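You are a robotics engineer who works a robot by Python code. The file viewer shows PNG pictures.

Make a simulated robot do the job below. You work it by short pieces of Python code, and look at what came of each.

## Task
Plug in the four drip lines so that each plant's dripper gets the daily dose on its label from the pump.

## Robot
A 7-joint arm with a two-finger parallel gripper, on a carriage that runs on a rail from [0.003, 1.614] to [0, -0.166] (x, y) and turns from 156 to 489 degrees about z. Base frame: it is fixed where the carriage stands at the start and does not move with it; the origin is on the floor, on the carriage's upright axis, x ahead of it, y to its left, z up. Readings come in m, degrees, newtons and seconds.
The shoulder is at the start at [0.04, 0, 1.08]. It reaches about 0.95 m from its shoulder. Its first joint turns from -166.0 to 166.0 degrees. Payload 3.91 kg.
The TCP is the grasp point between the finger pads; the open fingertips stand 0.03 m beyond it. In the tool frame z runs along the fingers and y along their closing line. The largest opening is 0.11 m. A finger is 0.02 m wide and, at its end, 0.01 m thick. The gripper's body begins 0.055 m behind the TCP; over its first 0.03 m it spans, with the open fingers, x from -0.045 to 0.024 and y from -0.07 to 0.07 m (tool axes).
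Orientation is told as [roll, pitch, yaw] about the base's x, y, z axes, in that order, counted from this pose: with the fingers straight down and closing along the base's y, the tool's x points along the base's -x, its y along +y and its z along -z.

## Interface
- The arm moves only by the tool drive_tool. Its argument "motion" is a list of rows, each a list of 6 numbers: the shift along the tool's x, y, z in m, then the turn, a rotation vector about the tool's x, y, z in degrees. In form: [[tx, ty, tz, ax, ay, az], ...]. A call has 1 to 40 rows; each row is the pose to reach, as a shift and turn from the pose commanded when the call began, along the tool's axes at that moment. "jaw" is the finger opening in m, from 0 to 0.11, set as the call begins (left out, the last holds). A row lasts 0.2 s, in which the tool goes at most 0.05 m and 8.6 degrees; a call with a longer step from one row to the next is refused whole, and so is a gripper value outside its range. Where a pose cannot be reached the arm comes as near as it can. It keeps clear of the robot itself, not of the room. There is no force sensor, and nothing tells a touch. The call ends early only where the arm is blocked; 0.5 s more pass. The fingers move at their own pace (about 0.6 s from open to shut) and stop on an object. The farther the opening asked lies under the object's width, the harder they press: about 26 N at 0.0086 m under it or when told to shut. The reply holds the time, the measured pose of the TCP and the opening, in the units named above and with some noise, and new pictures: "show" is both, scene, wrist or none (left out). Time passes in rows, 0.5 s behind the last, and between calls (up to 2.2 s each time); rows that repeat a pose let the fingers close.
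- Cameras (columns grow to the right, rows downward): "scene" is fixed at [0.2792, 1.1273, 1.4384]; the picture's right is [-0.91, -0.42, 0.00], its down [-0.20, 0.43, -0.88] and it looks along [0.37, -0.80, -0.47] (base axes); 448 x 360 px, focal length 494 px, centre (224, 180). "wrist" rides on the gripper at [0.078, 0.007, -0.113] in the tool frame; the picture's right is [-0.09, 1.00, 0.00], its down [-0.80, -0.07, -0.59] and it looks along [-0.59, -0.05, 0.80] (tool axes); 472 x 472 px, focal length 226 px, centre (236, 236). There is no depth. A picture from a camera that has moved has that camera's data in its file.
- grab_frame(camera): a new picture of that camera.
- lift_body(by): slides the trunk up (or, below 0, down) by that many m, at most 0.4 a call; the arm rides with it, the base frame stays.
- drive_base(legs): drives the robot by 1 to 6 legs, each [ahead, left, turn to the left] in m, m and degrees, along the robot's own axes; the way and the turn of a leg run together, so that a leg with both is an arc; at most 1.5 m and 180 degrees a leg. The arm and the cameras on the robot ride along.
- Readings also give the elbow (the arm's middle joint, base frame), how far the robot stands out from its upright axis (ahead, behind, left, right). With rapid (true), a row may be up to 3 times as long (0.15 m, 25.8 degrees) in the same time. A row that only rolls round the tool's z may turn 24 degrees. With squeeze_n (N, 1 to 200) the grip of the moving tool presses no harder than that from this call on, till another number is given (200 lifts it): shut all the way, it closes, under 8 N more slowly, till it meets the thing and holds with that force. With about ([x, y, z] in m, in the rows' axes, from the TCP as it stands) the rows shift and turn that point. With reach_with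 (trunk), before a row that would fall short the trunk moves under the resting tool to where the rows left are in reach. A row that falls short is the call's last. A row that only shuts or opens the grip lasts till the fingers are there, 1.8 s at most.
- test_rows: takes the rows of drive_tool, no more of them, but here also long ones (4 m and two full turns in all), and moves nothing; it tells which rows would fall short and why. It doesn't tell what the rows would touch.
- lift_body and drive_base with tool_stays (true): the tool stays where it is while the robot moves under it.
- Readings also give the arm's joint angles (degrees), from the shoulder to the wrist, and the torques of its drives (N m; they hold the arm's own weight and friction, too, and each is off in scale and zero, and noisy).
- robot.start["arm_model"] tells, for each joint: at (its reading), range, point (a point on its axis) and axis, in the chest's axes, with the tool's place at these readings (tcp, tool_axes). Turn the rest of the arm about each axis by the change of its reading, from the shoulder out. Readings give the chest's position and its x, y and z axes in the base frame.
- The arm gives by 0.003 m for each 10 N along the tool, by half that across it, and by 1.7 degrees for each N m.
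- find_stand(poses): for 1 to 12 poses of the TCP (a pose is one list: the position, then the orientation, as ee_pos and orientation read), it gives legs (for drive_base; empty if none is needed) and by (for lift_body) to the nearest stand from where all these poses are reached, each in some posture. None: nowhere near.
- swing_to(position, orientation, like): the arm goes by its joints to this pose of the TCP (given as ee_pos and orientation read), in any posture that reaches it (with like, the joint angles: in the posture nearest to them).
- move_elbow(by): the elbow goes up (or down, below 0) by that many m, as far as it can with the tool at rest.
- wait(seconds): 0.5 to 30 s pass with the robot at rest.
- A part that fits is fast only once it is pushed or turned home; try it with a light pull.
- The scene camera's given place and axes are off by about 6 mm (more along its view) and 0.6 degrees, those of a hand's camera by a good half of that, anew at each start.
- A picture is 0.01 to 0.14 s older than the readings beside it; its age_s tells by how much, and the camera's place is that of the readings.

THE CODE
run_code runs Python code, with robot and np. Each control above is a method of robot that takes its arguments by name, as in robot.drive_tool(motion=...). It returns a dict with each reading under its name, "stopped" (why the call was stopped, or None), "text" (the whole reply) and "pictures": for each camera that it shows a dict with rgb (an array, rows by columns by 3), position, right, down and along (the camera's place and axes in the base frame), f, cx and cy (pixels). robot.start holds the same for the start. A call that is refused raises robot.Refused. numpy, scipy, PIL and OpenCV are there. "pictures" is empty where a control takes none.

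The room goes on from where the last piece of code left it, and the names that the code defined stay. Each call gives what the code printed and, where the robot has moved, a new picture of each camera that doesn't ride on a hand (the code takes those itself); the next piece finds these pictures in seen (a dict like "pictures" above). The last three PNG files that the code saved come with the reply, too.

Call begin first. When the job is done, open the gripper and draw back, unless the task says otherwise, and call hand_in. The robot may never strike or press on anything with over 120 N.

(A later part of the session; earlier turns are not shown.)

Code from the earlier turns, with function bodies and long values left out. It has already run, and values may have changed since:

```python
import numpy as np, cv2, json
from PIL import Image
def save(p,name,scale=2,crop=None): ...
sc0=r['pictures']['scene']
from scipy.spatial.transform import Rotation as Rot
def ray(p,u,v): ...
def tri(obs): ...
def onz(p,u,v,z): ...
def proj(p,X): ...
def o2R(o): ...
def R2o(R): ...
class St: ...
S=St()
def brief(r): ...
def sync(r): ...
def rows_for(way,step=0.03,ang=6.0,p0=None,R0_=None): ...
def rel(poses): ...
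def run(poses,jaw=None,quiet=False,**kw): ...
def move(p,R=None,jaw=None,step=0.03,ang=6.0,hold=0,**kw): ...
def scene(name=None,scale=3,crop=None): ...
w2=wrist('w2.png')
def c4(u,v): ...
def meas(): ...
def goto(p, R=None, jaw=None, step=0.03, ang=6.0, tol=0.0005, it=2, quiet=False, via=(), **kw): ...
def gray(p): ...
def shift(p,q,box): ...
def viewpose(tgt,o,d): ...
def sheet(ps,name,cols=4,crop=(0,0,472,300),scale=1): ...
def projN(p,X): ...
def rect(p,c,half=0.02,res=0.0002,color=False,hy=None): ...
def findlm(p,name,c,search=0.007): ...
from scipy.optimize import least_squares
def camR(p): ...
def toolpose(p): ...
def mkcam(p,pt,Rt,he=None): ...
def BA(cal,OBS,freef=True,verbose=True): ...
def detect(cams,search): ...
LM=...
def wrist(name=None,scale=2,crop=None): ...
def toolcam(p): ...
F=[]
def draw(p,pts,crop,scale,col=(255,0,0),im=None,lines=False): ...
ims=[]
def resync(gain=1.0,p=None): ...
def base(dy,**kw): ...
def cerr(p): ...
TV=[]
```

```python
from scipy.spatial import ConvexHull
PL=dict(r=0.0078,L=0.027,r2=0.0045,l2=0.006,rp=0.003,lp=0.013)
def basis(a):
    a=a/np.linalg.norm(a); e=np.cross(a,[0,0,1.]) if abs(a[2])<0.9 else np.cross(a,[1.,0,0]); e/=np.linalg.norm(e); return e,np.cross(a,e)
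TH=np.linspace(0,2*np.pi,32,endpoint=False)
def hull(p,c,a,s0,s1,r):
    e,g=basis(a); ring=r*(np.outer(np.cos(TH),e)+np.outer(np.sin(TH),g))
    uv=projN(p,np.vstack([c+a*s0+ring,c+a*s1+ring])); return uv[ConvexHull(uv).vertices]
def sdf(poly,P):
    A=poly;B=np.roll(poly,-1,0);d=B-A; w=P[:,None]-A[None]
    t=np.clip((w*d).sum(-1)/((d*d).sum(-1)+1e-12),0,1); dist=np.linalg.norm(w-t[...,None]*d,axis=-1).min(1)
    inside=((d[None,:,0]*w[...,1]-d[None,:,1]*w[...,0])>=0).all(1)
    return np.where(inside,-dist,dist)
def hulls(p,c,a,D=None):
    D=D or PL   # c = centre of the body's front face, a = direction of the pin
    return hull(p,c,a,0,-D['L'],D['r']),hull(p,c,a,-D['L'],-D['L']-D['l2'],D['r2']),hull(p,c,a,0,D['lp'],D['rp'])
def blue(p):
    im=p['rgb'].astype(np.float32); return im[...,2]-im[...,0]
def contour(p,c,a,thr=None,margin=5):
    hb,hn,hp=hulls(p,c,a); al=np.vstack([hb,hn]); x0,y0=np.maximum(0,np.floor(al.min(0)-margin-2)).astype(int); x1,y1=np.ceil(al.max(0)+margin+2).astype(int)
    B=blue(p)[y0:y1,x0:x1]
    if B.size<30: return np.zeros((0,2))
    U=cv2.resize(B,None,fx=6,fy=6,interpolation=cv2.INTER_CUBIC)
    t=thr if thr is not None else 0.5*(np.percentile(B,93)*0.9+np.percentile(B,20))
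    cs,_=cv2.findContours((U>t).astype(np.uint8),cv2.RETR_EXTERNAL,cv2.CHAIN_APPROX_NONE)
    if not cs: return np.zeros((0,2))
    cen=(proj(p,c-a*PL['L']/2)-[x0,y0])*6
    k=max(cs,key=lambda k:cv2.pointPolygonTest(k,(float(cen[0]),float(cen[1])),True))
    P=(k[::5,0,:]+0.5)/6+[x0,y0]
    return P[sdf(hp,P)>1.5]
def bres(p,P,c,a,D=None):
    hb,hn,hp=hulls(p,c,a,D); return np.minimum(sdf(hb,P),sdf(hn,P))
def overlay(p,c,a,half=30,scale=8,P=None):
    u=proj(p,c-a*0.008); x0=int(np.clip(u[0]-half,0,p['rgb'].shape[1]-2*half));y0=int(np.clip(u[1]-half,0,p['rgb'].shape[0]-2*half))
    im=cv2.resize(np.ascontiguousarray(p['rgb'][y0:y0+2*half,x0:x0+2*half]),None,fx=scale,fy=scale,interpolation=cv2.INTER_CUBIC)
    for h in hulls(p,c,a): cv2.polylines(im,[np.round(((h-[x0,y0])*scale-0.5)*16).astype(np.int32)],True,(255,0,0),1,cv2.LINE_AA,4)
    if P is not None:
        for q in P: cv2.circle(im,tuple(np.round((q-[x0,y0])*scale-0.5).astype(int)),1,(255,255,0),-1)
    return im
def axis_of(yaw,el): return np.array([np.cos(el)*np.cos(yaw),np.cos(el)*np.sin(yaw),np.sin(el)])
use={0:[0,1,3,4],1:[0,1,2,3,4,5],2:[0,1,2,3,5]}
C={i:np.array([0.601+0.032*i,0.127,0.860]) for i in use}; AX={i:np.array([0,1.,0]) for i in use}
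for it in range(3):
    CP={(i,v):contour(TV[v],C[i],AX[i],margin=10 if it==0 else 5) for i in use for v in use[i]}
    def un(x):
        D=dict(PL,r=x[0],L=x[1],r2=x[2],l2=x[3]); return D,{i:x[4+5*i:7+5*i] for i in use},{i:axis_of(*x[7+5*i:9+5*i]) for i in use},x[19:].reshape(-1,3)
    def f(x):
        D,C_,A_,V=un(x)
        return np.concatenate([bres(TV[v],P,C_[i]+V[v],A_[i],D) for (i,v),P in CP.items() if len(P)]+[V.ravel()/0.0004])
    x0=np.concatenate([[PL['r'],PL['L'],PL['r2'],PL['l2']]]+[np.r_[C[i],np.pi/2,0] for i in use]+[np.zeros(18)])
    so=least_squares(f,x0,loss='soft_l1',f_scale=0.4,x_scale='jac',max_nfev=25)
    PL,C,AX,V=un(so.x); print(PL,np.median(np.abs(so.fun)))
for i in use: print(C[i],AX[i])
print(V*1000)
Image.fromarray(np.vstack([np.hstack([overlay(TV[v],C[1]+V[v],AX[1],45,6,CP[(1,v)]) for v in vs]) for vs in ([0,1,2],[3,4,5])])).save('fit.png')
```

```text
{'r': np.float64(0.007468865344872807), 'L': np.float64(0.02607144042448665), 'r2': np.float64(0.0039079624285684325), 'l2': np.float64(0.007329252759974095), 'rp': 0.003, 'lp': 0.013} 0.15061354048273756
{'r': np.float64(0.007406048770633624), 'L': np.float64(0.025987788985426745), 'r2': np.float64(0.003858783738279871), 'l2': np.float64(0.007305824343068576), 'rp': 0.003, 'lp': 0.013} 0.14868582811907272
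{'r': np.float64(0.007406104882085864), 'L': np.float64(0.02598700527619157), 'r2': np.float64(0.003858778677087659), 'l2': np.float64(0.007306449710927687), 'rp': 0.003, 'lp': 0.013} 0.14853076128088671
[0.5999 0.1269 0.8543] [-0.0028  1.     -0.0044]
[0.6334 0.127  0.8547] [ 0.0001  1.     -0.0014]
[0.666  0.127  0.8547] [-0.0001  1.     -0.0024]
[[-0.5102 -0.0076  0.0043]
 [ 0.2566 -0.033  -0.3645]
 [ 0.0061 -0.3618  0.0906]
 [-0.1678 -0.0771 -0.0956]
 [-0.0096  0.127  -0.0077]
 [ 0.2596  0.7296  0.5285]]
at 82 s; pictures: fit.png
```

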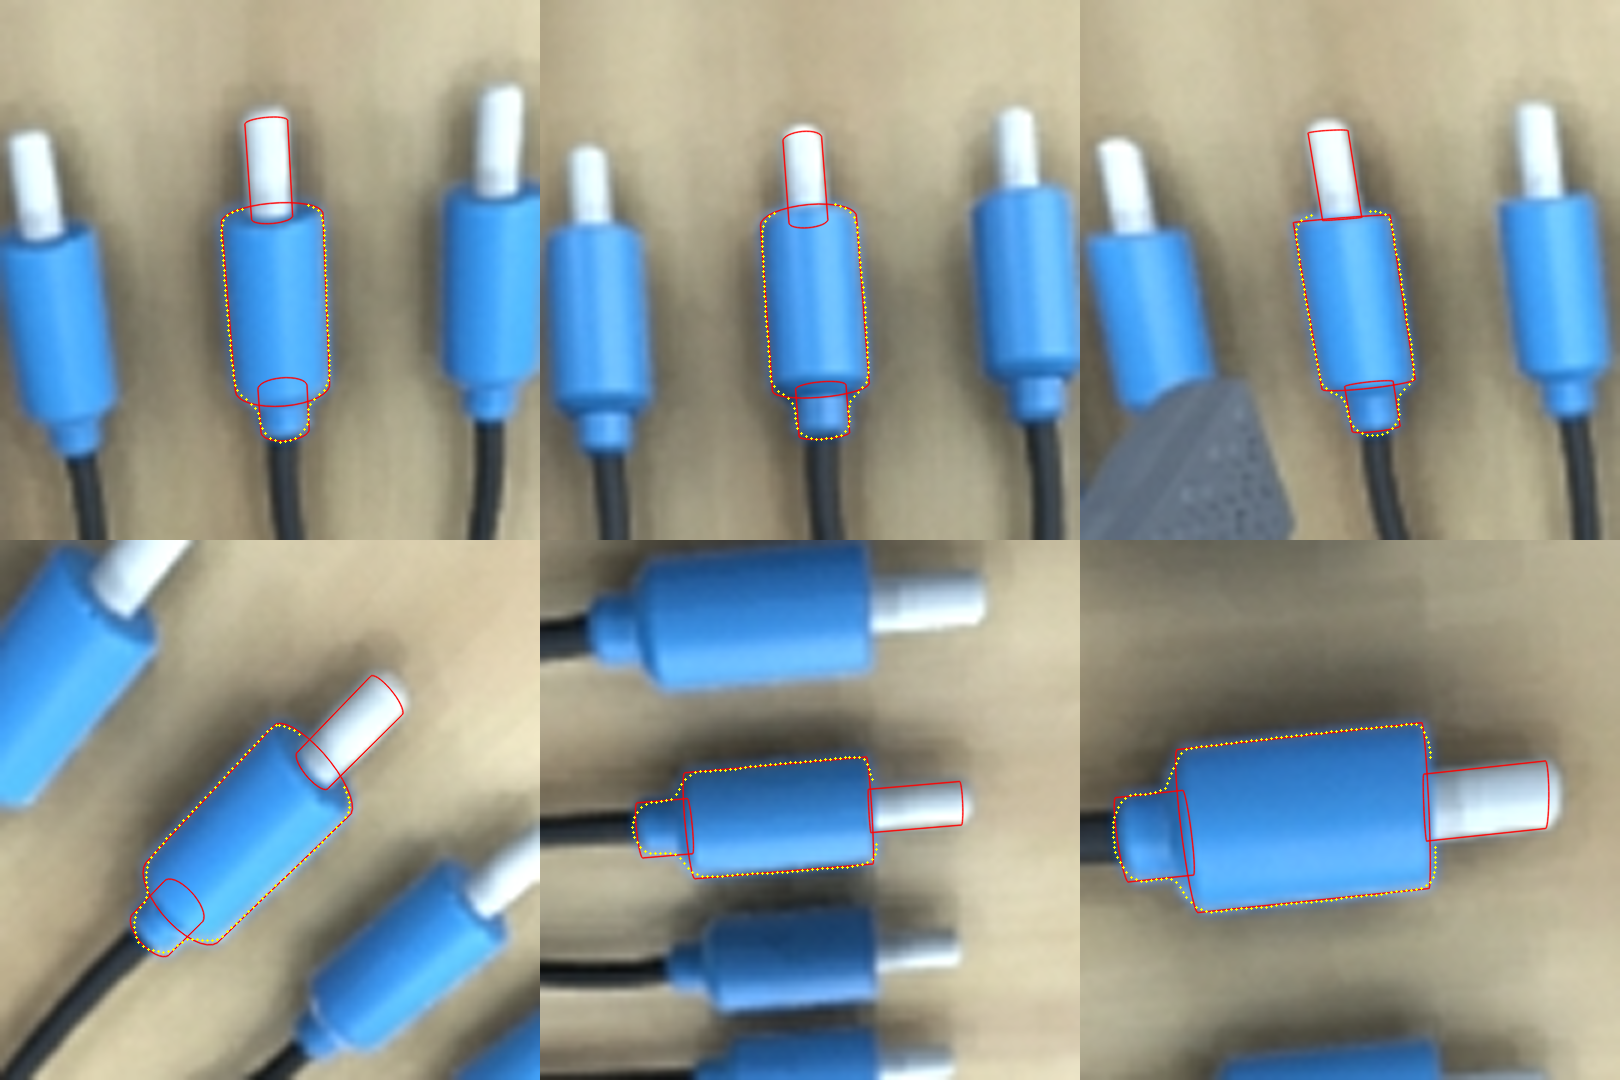

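```python
PL.update(r=0.0074,L=0.026,r2=0.0039,l2=0.0073,lp=0.014)
k=1.3
print('rim corner outer top',tri([(TV[0],204/k,83/k),(TV[1],(850-614)/k,145/k),(TV[2],(1339-1228)/k,128/k),(TV[4],(1075-614)/k,(499-390)/k)]))
print('rim corner inner bottom',tri([(TV[0],219/k,96/k),(TV[1],(861-614)/k,157/k),(TV[2],(1352-1228)/k,139/k)]))
print('far rim corner outer top',tri([(TV[2],(1778-1228)/k,83/k),(TV[3],566/k,(664-390)/k)]))
print('mat corner top',tri([(TV[1],(860-614)/k,64/k),(TV[4],(1198-614)/k,(500-390)/k)]))
def topview(p,c,hx,hy,res=0.0005,grid=0.05):
    im=rect(p,c,hx,res,True,hy).copy(); n=im.shape[0]//2;m=im.shape[1]//2
    for x in np.arange(np.ceil((c[0]-hx)/grid)*grid,c[0]+hx,grid):
        i=int(round(n-(x-c[0])/res)); im[max(i,0):i+1,::6]=(255,0,0); cv2.putText(im,'%.2f'%x,(2,i-2),0,0.45,(255,0,0))
    for y in np.arange(np.ceil((c[1]-hy)/grid)*grid,c[1]+hy,grid):
        j=int(round(m-(y-c[1])/res)); im[::6,max(j,0):j+1]=(255,0,0); cv2.putText(im,'%.2f'%y,(j+2,12),0,0.45,(255,0,0))
    return im
c2=mkcam(w2,*toolpose(w2))
Image.fromarray(topview(c2,[0.70,0.03,0.85],0.18,0.28)).save('top.png')
```

```text
rim corner outer top (array([0.572 , 0.1929, 0.8522]), array([0.0002, 0.0016, 0.0009, 0.0019]))
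rim corner inner bottom (array([0.579 , 0.186 , 0.8514]), array([0.0005, 0.0014, 0.001 ]))
far rim corner outer top (array([0.8573, 0.1913, 0.8562]), array([0.0001, 0.0001]))
mat corner top (array([0.5826, 0.2604, 0.8453]), array([0.0025, 0.0025]))
at 82 s; pictures: top.png
```

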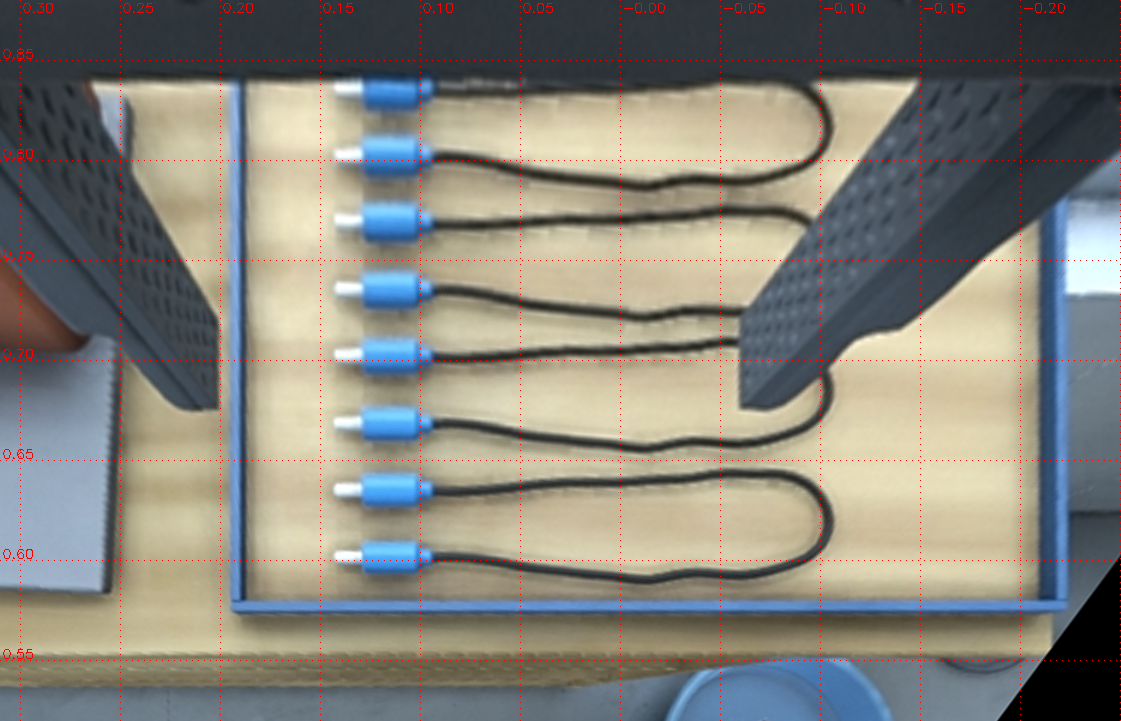

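```python
EZ=np.array([0,0,1.])
def pickpose(c,a,th=52,ov=0.0065,front=0.002):
    t=np.radians(th); a=np.array(a,float); a/=np.linalg.norm(a); up=EZ-a*(EZ@a); up/=np.linalg.norm(up)
    z=a*np.sin(t)-up*np.cos(t); x=a*np.cos(t)+up*np.sin(t); R=np.stack([x,np.cross(z,x),z],1)
    n=0.03*np.cos(t)+0.01*np.sin(t)-ov; s=0.03*np.sin(t)+0.01*np.cos(t)+front
    return c-a*s+up*n,R
def fingermask(p,P,grow=1.5):
    # True where a contour point is clear of the fingers
    c=toolcam(p); w=p['w']/2; ok=np.ones(len(P),bool)
    for s in(-1,1):
        for (z0,z1,t) in ((0.03,-0.05,0.011),(0.009,-0.05,0.016)):
            uv=projN(c,np.array([[x,s*y,z] for x in(-.01,.01) for y in(w+0.0005,w+t) for z in(z0,z1)]))
            ok&=sdf(uv[ConvexHull(uv).vertices],P)>grow
    return ok
def fitplug(ps,c,a,zfix=None,level=True,margin=8,its=3):
    c=np.array(c,float);a=np.array(a,float)
    for it in range(its):
        Ps=[contour(p,c,a,margin=margin if it==0 else 5) for p in ps]; Ps=[P[fingermask(p,P)] if len(P) else P for p,P in zip(ps,Ps)]
        y0=np.arctan2(a[1],a[0]); e0=np.arcsin(a[2])
        def f(x):
            r=[bres(p,P,x[:3],axis_of(x[3],x[4])) for p,P in zip(ps,Ps) if len(P)]
            return np.concatenate(r+[[0 if zfix is None else (x[2]-zfix)/0.00002,x[4]/(0.0005 if level else 1)]])
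        so=least_squares(f,np.r_[c[:2],c[2] if zfix is None else zfix,y0,0 if level else e0],loss='soft_l1',f_scale=0.4,x_scale=[.001,.001,.001,.05,.05],max_nfev=40)
        c=so.x[:3];a=axis_of(*so.x[3:])
    return c,a,np.median(np.abs(so.fun)),Ps
ZT=0.8545
tp,tR=pickpose(C[1],AX[1]*[1,1,0]); print(tp,R2o(tR))
move([0.64,0.10,0.96],o2R([0,0,-45]),jaw=0.023,quiet=True)
r=move(tp+[0,0,0.03],tR)
p=wrist(); print(cerr(p))
c,a,e,Ps=fitplug([p],C[1],AX[1],ZT); print(c,a,e)
Image.fromarray(overlay(p,c,a,70,6,Ps[0])).save('o.png')
```

```text
[0.6334 0.0952 0.8745] [  0.      52.     -90.0051]
t 86.9 pos [0.6341, 0.0953, 0.9045] ori [-0.3, 52.1, -90.4] w 0.0235 q [50.8, 73.9, 49.9, 62.5, 0.1, 76.5, 69.1] stopped None
   err mm [ 0.7  0.1 -0. ] deg [ 0.1   0.18 -0.16]
(array([-1. ,  1.5, -0.4]), array([ 0.08,  0.39, -0.05]))
[0.6323 0.1279 0.8545] [-0.0011  1.     -0.    ] 0.2570551457587015
at 87 s; pictures: scene, o.png
```

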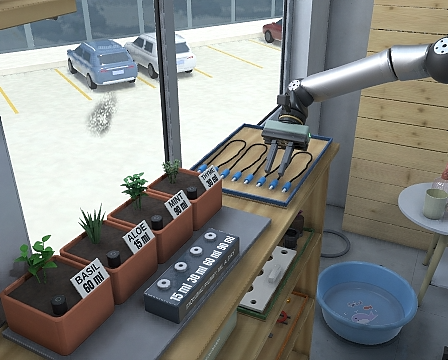

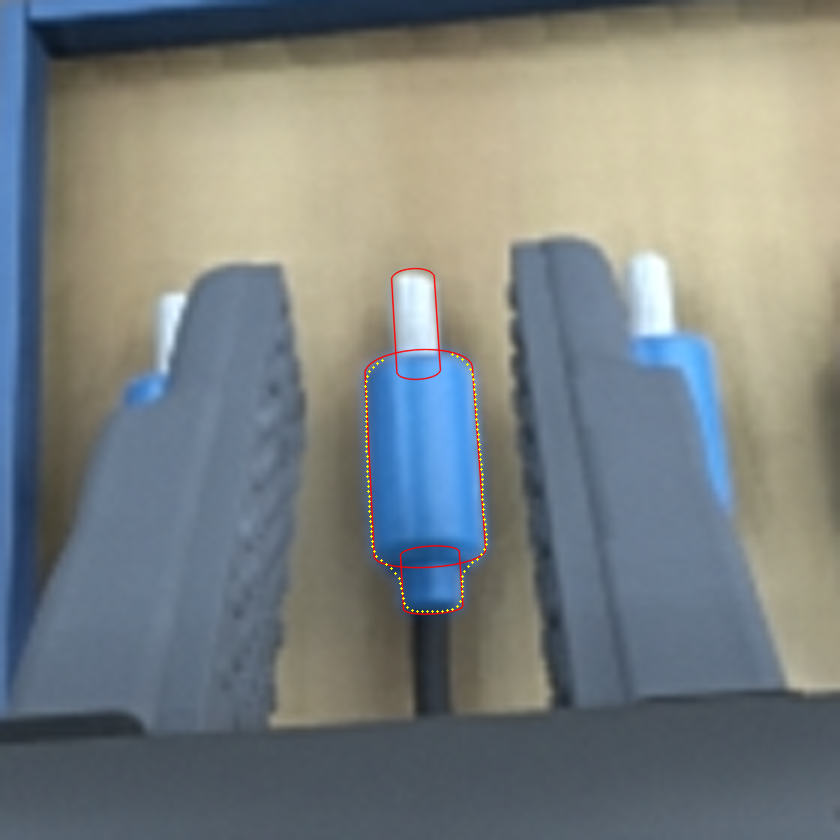

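```python
def intool(p,c,a): return p['Rt'].T@(c-p['pt']),p['Rt'].T@a
tp2=tp+[0,-0.0005,0.0003]
r=move(tp2,tR,step=0.012,hold=1)
p=wrist(); print(cerr(p)); g0=p
c,a,e,Ps=fitplug([p],C[1],AX[1],ZT); print(c,a,e,intool(p,c,a),'want',tR.T@(C[1]-tp))
c_,a_,e,_=fitplug([p],C[1],AX[1],None); print('free z',c_,a_,e)
Image.fromarray(overlay(p,c,a,70,6,Ps[0])).save('o.png')
```

```text
t 87.9 pos [0.6318, 0.0955, 0.874] ori [-0.3, 52.0, -90.2] w 0.0235 q [50.2, 76.4, 48.6, 61.6, -0.3, 75.3, 67.2] stopped None
   err mm [-1.6  0.8 -0.8] deg [0.   0.18 0.04]
(array([-0.2, -1. , -1.5]), array([ 0.02,  0.25, -0.06]))
[0.634  0.1256 0.8545] [-0.0056  1.     -0.    ] 0.1839396517148579 (array([0.0048, 0.0008, 0.0368]), array([ 0.6153, -0.0067,  0.7883])) want [0.0039 0.     0.0373]
free z [0.6339 0.1267 0.8507] [-0.0053  1.     -0.    ] 0.2935381019602626
at 88 s; pictures: scene, o.png
```

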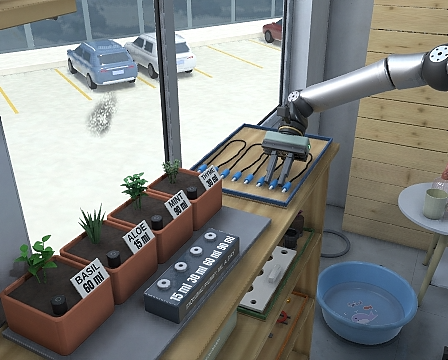

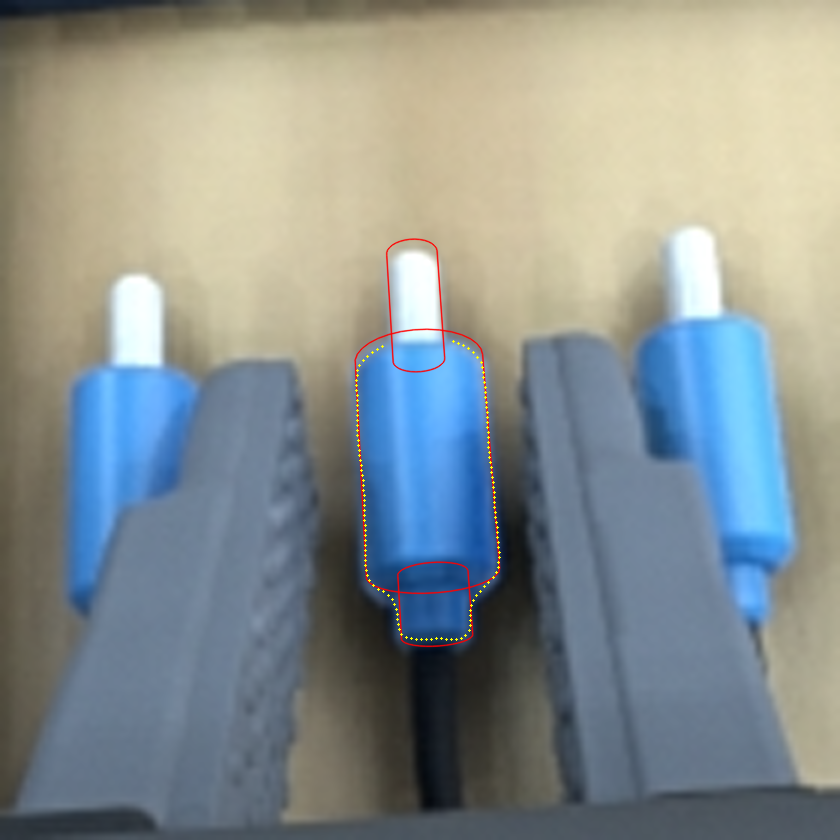

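```python
for i in (0,1,2): print((proj(g0,C[i]+[0,0.007,0])-np.floor(proj(g0,c-a*0.008)-70))*6)
print(S.last['joint torques'])
r=run([(S.p,S.R)]*3,jaw=0.0); print(r['joint torques'])
g1=wrist()
r=move(S.p+[0,0,0.03],step=0.01,hold=1)
g2=wrist()
sheet([g0,g1,g2],'g.png',3,(180,140,300,280),5)
```

```text
[129.562  321.0862]
[409.9735 295.1961]
[689.3031 270.9821]
[0.52, -25.32, 7.14, -4.16, 0.6, 0.31, -0.03]
t 88.9 pos [0.6317, 0.0955, 0.874] ori [-0.3, 52.0, -90.2] w 0.0136 q [50.2, 76.4, 48.6, 61.7, -0.3, 75.2, 67.2] stopped None
   err mm [-1.7  0.8 -0.8] deg [0.   0.18 0.04]
[0.27, -24.48, 7.24, -4.61, 0.65, 0.4, 0.03]
t 90.1 pos [0.633, 0.0961, 0.905] ori [-0.4, 52.0, -90.3] w 0.0136 q [50.7, 73.4, 49.0, 62.8, 0.9, 76.4, 68.5] stopped None
   err mm [-0.4  1.4  0.2] deg [0.   0.25 0.02]
at 90 s; pictures: scene, g.png
```

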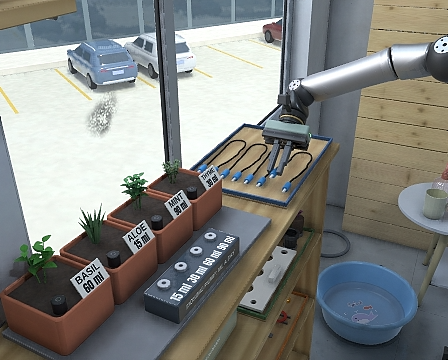

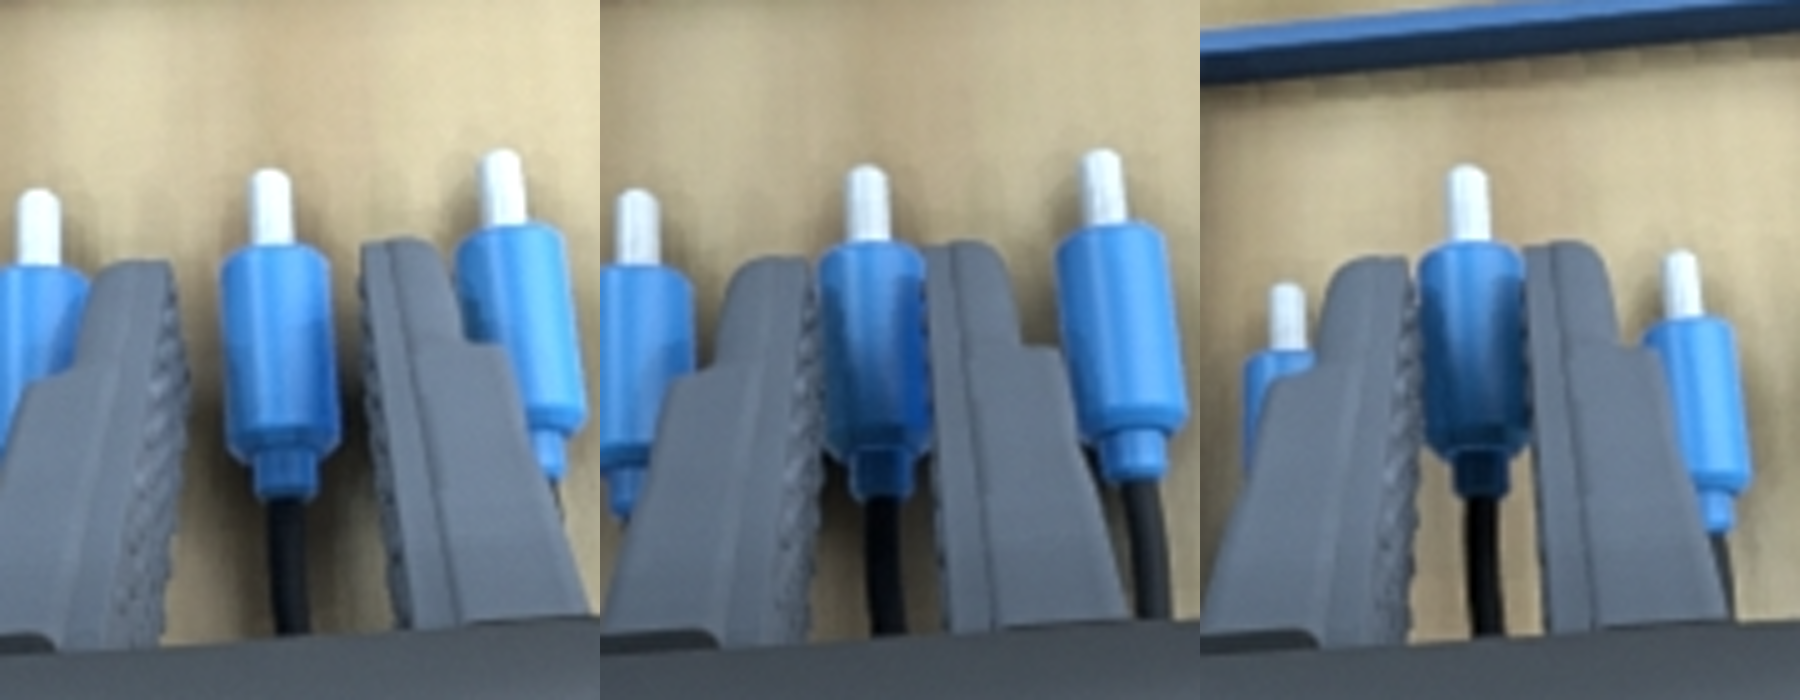

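```python
r=move([0.633,0.12,0.97],step=0.02)
RI=o2R([0,-38,0])
r=move([0.62,0.22,1.02],RI,step=0.02,hold=2)
p=wrist('w.png',3,(0,0,472,300)); s=scene('s.png',4,(120,60,380,300))
```

```text
t 91.4 pos [0.6332, 0.1218, 0.9711] ori [-0.4, 52.0, -90.2] w 0.0136 q [51.2, 66.9, 52.0, 67.1, 2.9, 76.5, 73.1] stopped None
   err mm [0.2 1.8 1.1] deg [0.   0.25 0.12]
t 96.2 pos [0.6202, 0.2214, 1.0222] ori [-0.2, -38.1, 0.1] w 0.0136 q [30.6, 25.5, 33.1, 114.3, -66.2, 12.0, 57.4] stopped None
   err mm [0.2 1.4 2.2] deg [-0.16 -0.1  -0.02]
at 97 s; pictures: scene, w.png, s.png
```

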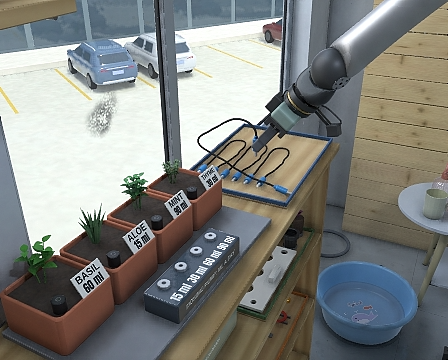

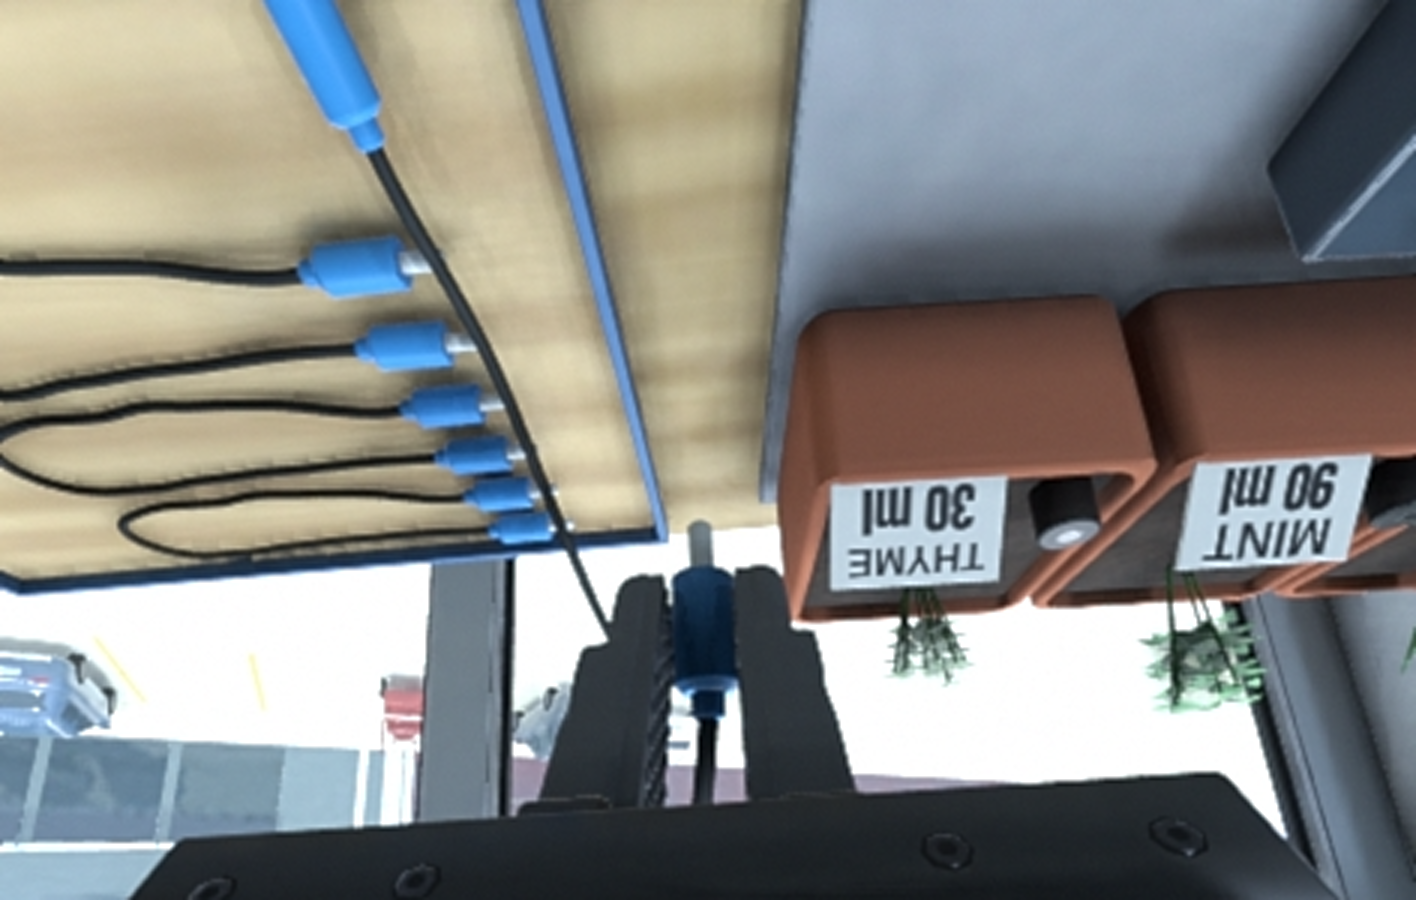

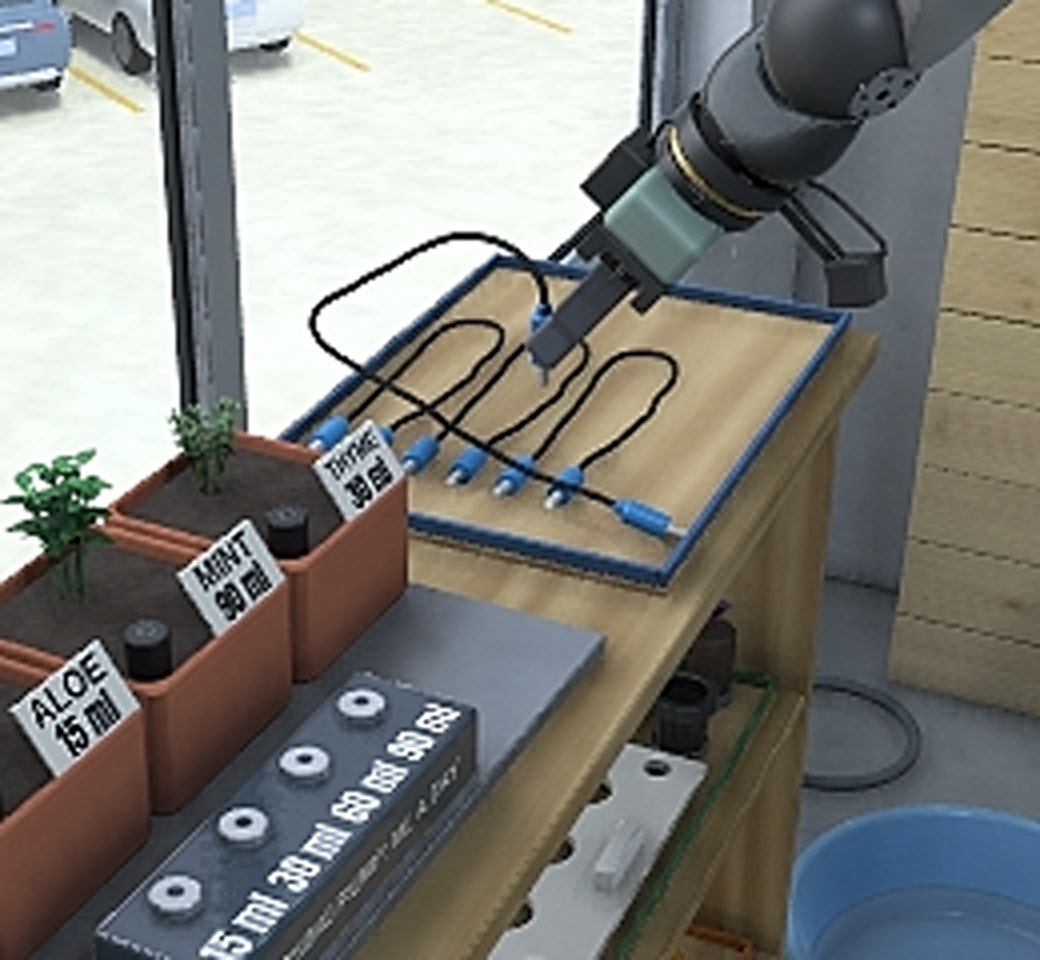

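```python
r=move([0.58,0.32,1.05],RI,step=0.015); s1=scene()
r=move([0.60,0.43,1.02],RI,step=0.015,hold=2); s2=scene()
p=wrist('w.png',3,(0,0,472,300)); sheet([s1,s2],'s.png',2,(100,60,340,320),3.5)
```

```text
t 98.7 pos [0.5803, 0.3223, 1.0501] ori [-0.2, -38.1, 0.0] w 0.0136 q [20.0, 18.0, 34.8, 119.0, -66.8, 18.2, 70.3] stopped None
   err mm [0.3 2.3 0.1] deg [-0.16 -0.1  -0.12]
t 100.9 pos [0.5993, 0.4328, 1.021] ori [-0.1, -38.1, 0.1] w 0.0136 q [3.2, 27.7, 32.6, 110.8, -77.4, 28.6, 87.9] stopped None
   err mm [-0.7  2.8  1. ] deg [-0.08 -0.1   0.04]
at 101 s; pictures: scene, w.png, s.png
```

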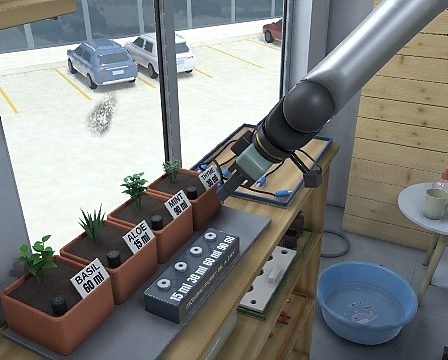

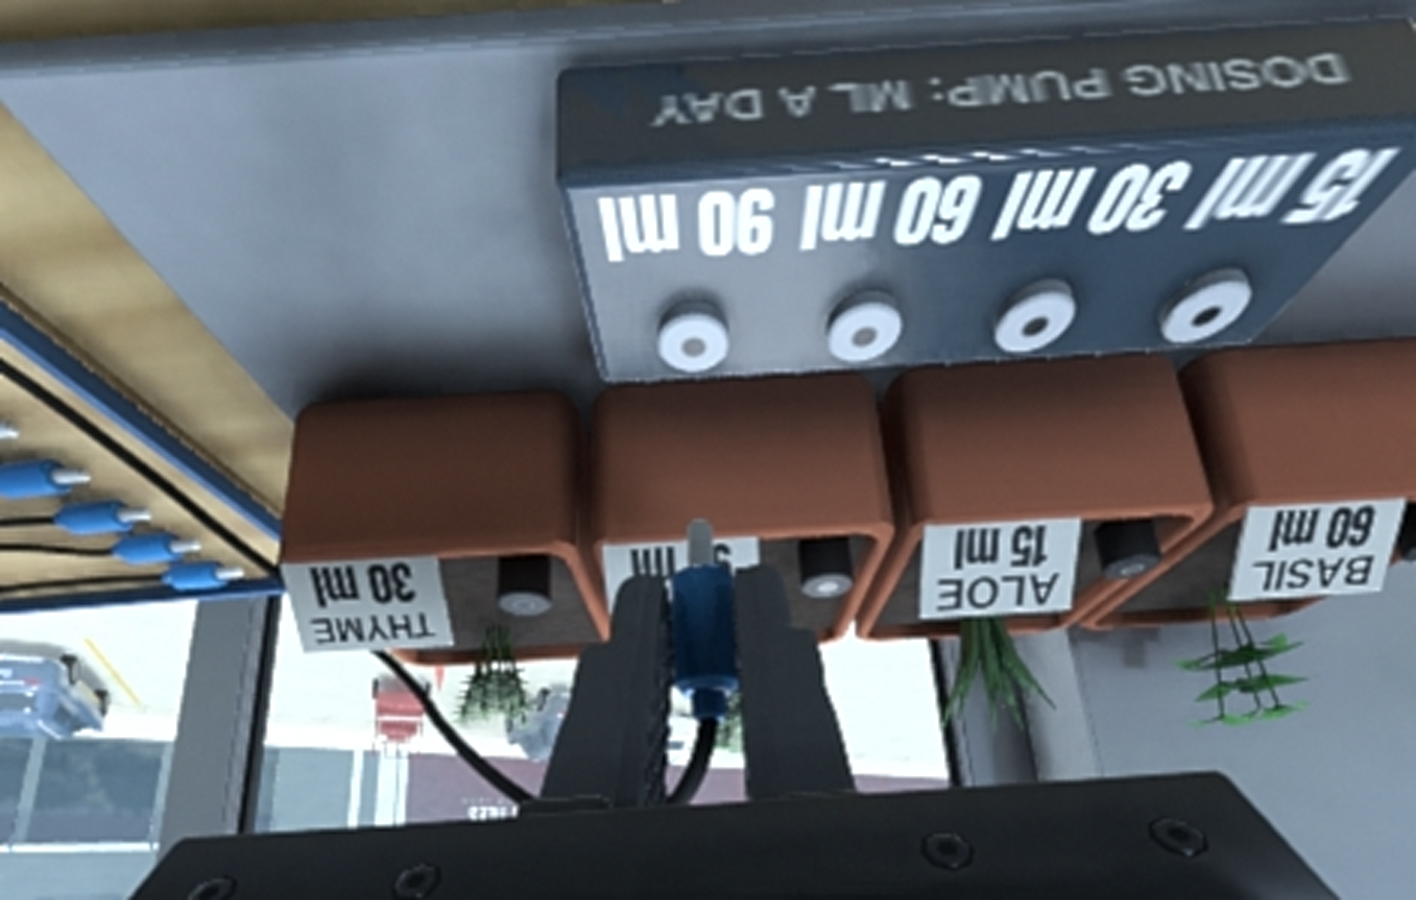

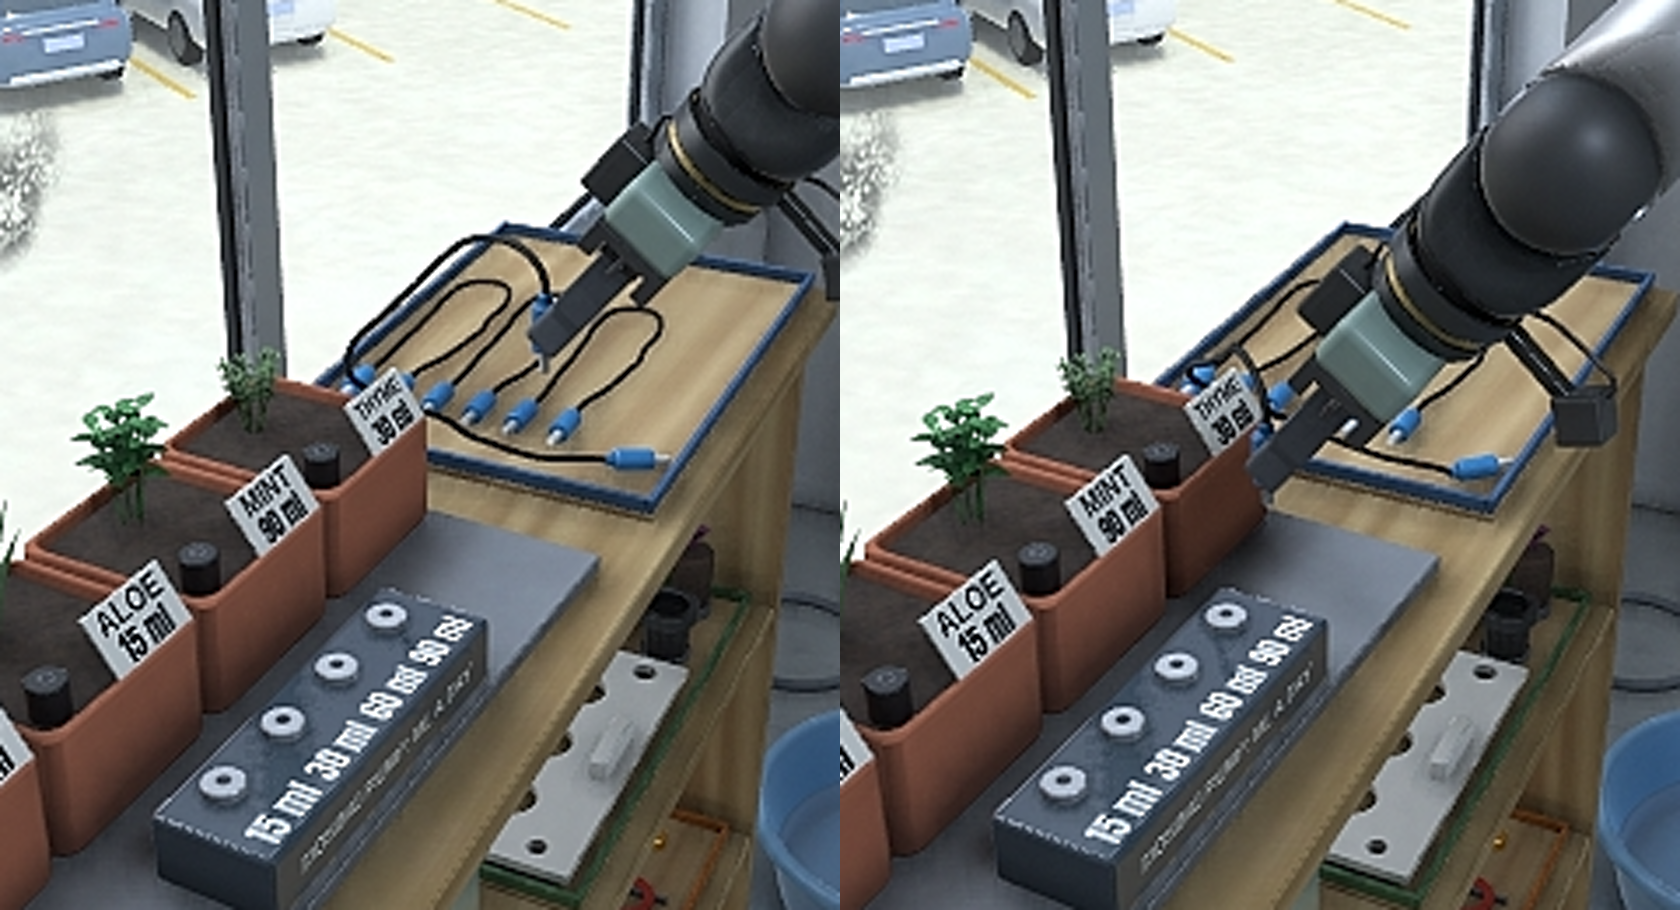

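```python
def locate(p,use=None,search=0.005,verbose=True):
    q=p
    for it in range(2):
        O=[]
        for n in (use or LM):
            uv=proj(q,LM[n]); d=LM[n]-q['position']
            if not(8<uv[0]<464 and 8<uv[1]<275) or d@q['along']<0.03 or -d[2]/np.linalg.norm(d)<0.3: continue
            uv,s_,X,im,_=findlm(q,n,LM[n],search if it==0 else 0.002)
            if s_>(0.88 if n[0]=='p' else 0.72): O.append((n,uv,s_))
        if not O: print('no landmarks'); return p
        def cam(x): return mkcam(p,p['pt']+x[:3],Rot.from_rotvec(x[3:]).as_matrix()@p['Rt'])
        def f(x):
            c=cam(x); return np.concatenate([(proj(c,LM[n])-uv)/(0.12 if n[0]=='p' else 0.25) for n,uv,_ in O]+[x[:3]/0.0008,x[3:]/np.radians(0.08)])
        so=least_squares(f,np.zeros(6),loss='soft_l1',f_scale=2,x_scale=0.001); q=cam(so.x)
    if verbose: print('loc',[(n,round(float(s_),2),np.round(proj(q,LM[n])-uv,2).tolist()) for n,uv,s_ in O],'shift',np.round(so.x[:3]*1000,1),np.round(np.degrees(so.x[3:]),2))
    return q
def inhand(p,th,n):
    t=np.radians(th); at=np.array([np.cos(t),0,np.sin(t)]); nt=np.array([-np.sin(t),0,np.cos(t)]); c=toolcam(p)
    return c,at,nt
th=52; c_,at,nt=inhand(g2,th,0.0198)
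for g in (g0,):
    print('g0 tool',intool(g,c,a), intool(g,c,a)[0]@at,intool(g,c,a)[0]@nt)
H={'a':at,'c':at*0.0325+nt*0.0198}
Image.fromarray(np.hstack([overlay(toolcam(g),H['c'],H['a'],40,8) for g in (g1,g2,p)])).save('o.png')
q=locate(p); print(cerr(q))
def inspose(port,h,yaw=0):
    # plug upright with its front face h above the port's top
    a=H['a']/np.linalg.norm(H['a']); t=np.degrees(np.arctan2(a[2],a[0])); R=o2R([0,t-90,yaw])
    v=np.cross(R@a,-EZ); R=Rot.from_rotvec(v).as_matrix()@R
    return LM[port]+[0,0,h]-R@H['c'],R
S.p=q['pt'].copy(); S.R=q['Rt'].copy()
tp,tR=inspose('p90',0.014+0.02); print(tp)
r=move(tp,tR,step=0.012,hold=1)
p=wrist(); q=locate(p); print(cerr(q))
save(p,'w.png',5,(130,90,370,280))
```

```text
g0 tool (array([0.0048, 0.0008, 0.0368]), array([ 0.6153, -0.0067,  0.7883])) 0.03196730275873177 0.018855668428389812
loc [('p90', 0.99, [0.03, -0.0]), ('p60', 0.99, [-0.03, 0.01]), ('p30', 0.98, [-0.02, 0.02]), ('p15', 0.97, [0.02, -0.02])] shift [ 0.2 -0.4  0.1] [-0.01 -0.01  0.01]
(array([-0.1,  2.5,  0.5]), array([-0.06, -0.22,  0.  ]))
[0.6261 0.4328 0.9651]
t 102.9 pos [0.625, 0.4333, 0.9633] ori [-0.1, -38.1, 0.0] w 0.0136 q [-0.6, 35.7, 27.2, 107.6, -88.7, 26.8, 97.6] stopped None
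   err mm [-1.1  0.5 -1.8] deg [-0.08 -0.1  -0.06]
loc [('p90', 0.97, [0.04, -0.13]), ('p60', 0.97, [-0.08, 0.12]), ('p30', 0.98, [-0.0, 0.05]), ('p15', 0.97, [0.02, -0.03])] shift [ 0.7 -1.   0.4] [ 0.04 -0.01 -0.02]
(array([ 0.3, -0.2, -0.8]), array([-0.01, -0.16, -0.01]))
at 103 s; pictures: scene, o.png, w.png
```

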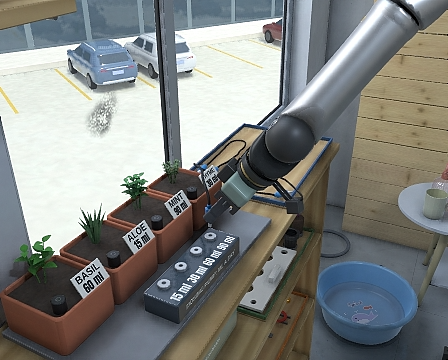

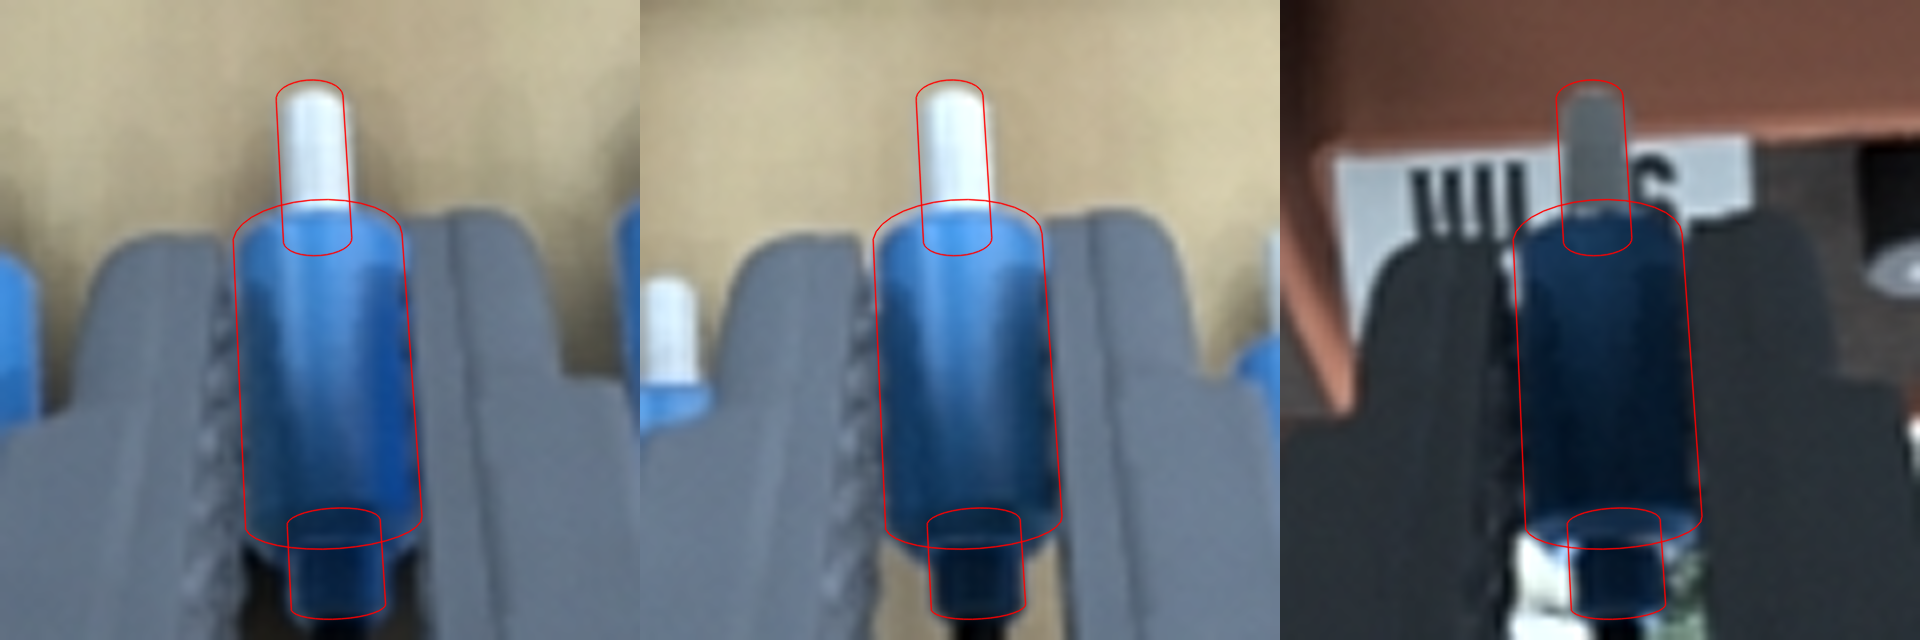

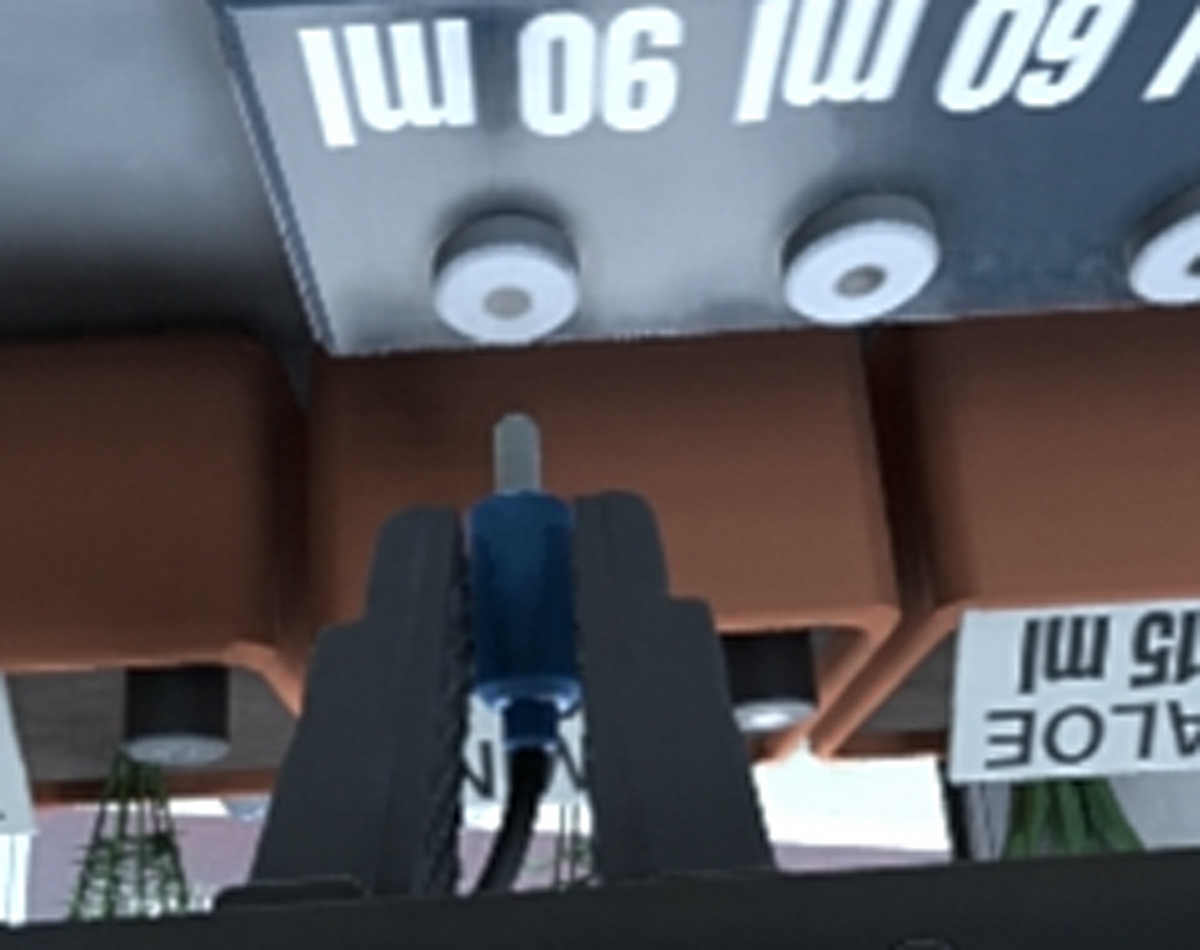

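```python
H['c']=at*0.032+nt*0.0198+np.array([0,0.00035,0])
# scene camera: fit to the sockets as seen at the start
scs=[sc0]
man={'p15':(490,850),'p30':(541,797),'p60':(587,749),'p90':(630,706),'basil':(177,895),'aloe':(341,762),'mint':(471,652),'thyme':(575,565)}
def scam(x,p=sc0):
    R=camR(sc0)@Rot.from_rotvec(x[3:6]).as_matrix(); q=dict(p); q.update(position=sc0['position']+x[:3],right=R[:,0],down=R[:,1],along=R[:,2]); return q
O=[(LM[n],np.array(uv)/3,0.6) for n,uv in man.items()]
extra=[(np.array([0.600+0.033*i,0.114,0.8545]),np.array(uv)/3,0.6) for i,uv in [(0,(860,559)),(1,(820,551)),(2,(783,544)),(3,(746,536)),(4,(711,528))]]
def fitsc(O):
    f=lambda x:np.concatenate([(proj(scam(x),X)-uv)/s for X,uv,s in O]+[x[:3]/0.008,x[3:]/np.radians(0.8)])
    so=least_squares(f,np.zeros(6),x_scale=0.001); return so.x
XS=fitsc(O+extra)
O2=[]
for n in LM:
    uv,s_,X,im,_=findlm(scam(XS),n,LM[n],0.003); print(n,round(s_,2),uv-proj(scam(XS),LM[n]))
    O2.append((LM[n],uv,0.15) if s_>0.7 else (LM[n],np.array(man[n])/3,0.6))
XS=fitsc(O2+extra); print(XS[:3]*1000,np.degrees(XS[3:]),[np.round(proj(scam(XS),X)-uv,2) for X,uv,s in O2+extra])
def scene(name=None,scale=3,crop=None):
    p=scam(XS,robot.grab_frame(camera='scene')['pictures']['scene'])
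    if name: save(p,name,scale,crop)
    return p
def held(q): return q['pt']+q['Rt']@H['c'],q['Rt']@H['a']
def show_ins(q,port,name='o.png'):
    c,a=held(q); s=scene()
    print('front face - port mm',np.round((c-LM[port])*1000,1),'axis',a)
    i1=overlay(q,c,a,40,9); i2=overlay(s,c,a,24,15)
    Image.fromarray(np.hstack([i1,i2])).save(name)
S.p=q['pt'].copy(); S.R=q['Rt'].copy()
tp,tR=inspose('p90',0.014+0.004)
r=move(tp,tR,step=0.006,hold=1); print(r['joint torques'])
p=wrist(); q=locate(p,use=['p60','p30','p15']); print(cerr(q))
show_ins(q,'p90')
```

```text
p90 0.97 [0.4413 0.1075]
p60 0.97 [0.3253 0.1732]
p30 0.98 [0.3095 0.1838]
p15 0.97 [0.1395 0.1715]
thyme 0.54 [ 0.3268 -0.0209]
mint 0.68 [0.0662 0.0279]
aloe 0.74 [-0.0768  0.2287]
basil 0.87 [-0.6709  0.2514]
[ 7.0325 -1.022   1.3273] [-0.1584 -0.381  -0.1222] [array([-0.1 , -0.04]), array([-0.  , -0.06]), array([-0.03, -0.02]), array([0.08, 0.08]), array([-0.04,  0.17]), array([-0.46,  0.32]), array([-0.11, -0.15]), array([0.09, 0.09]), array([0.02, 0.59]), array([0.56, 0.45]), array([0.37, 0.04]), array([0.42, 0.02]), array([0.06, 0.05])]
t 104.0 pos [0.6269, 0.432, 0.9501] ori [0.0, -37.7, 0.1] w 0.0136 q [-1.2, 37.1, 26.3, 107.8, -91.4, 26.3, 100.4] stopped None
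   err mm [ 0.8 -0.5  1.5] deg [-0.   0.3  0.1]
[0.47, -19.5, 2.93, -6.16, -0.52, 0.07, 0.05]
loc [('p60', 0.98, [0.02, 0.03]), ('p30', 0.98, [0.01, 0.02]), ('p15', 0.98, [-0.02, -0.04])] shift [1.3 0.1 0.6] [-0.03 -0.01 -0.01]
(array([-0.8, -0.7,  0.7]), array([ 0.02,  0.24, -0.01]))
front face - port mm [-1.  -0.7 18.6] axis [-0.0042  0.0003 -1.    ]
at 104 s; pictures: scene, o.png
```

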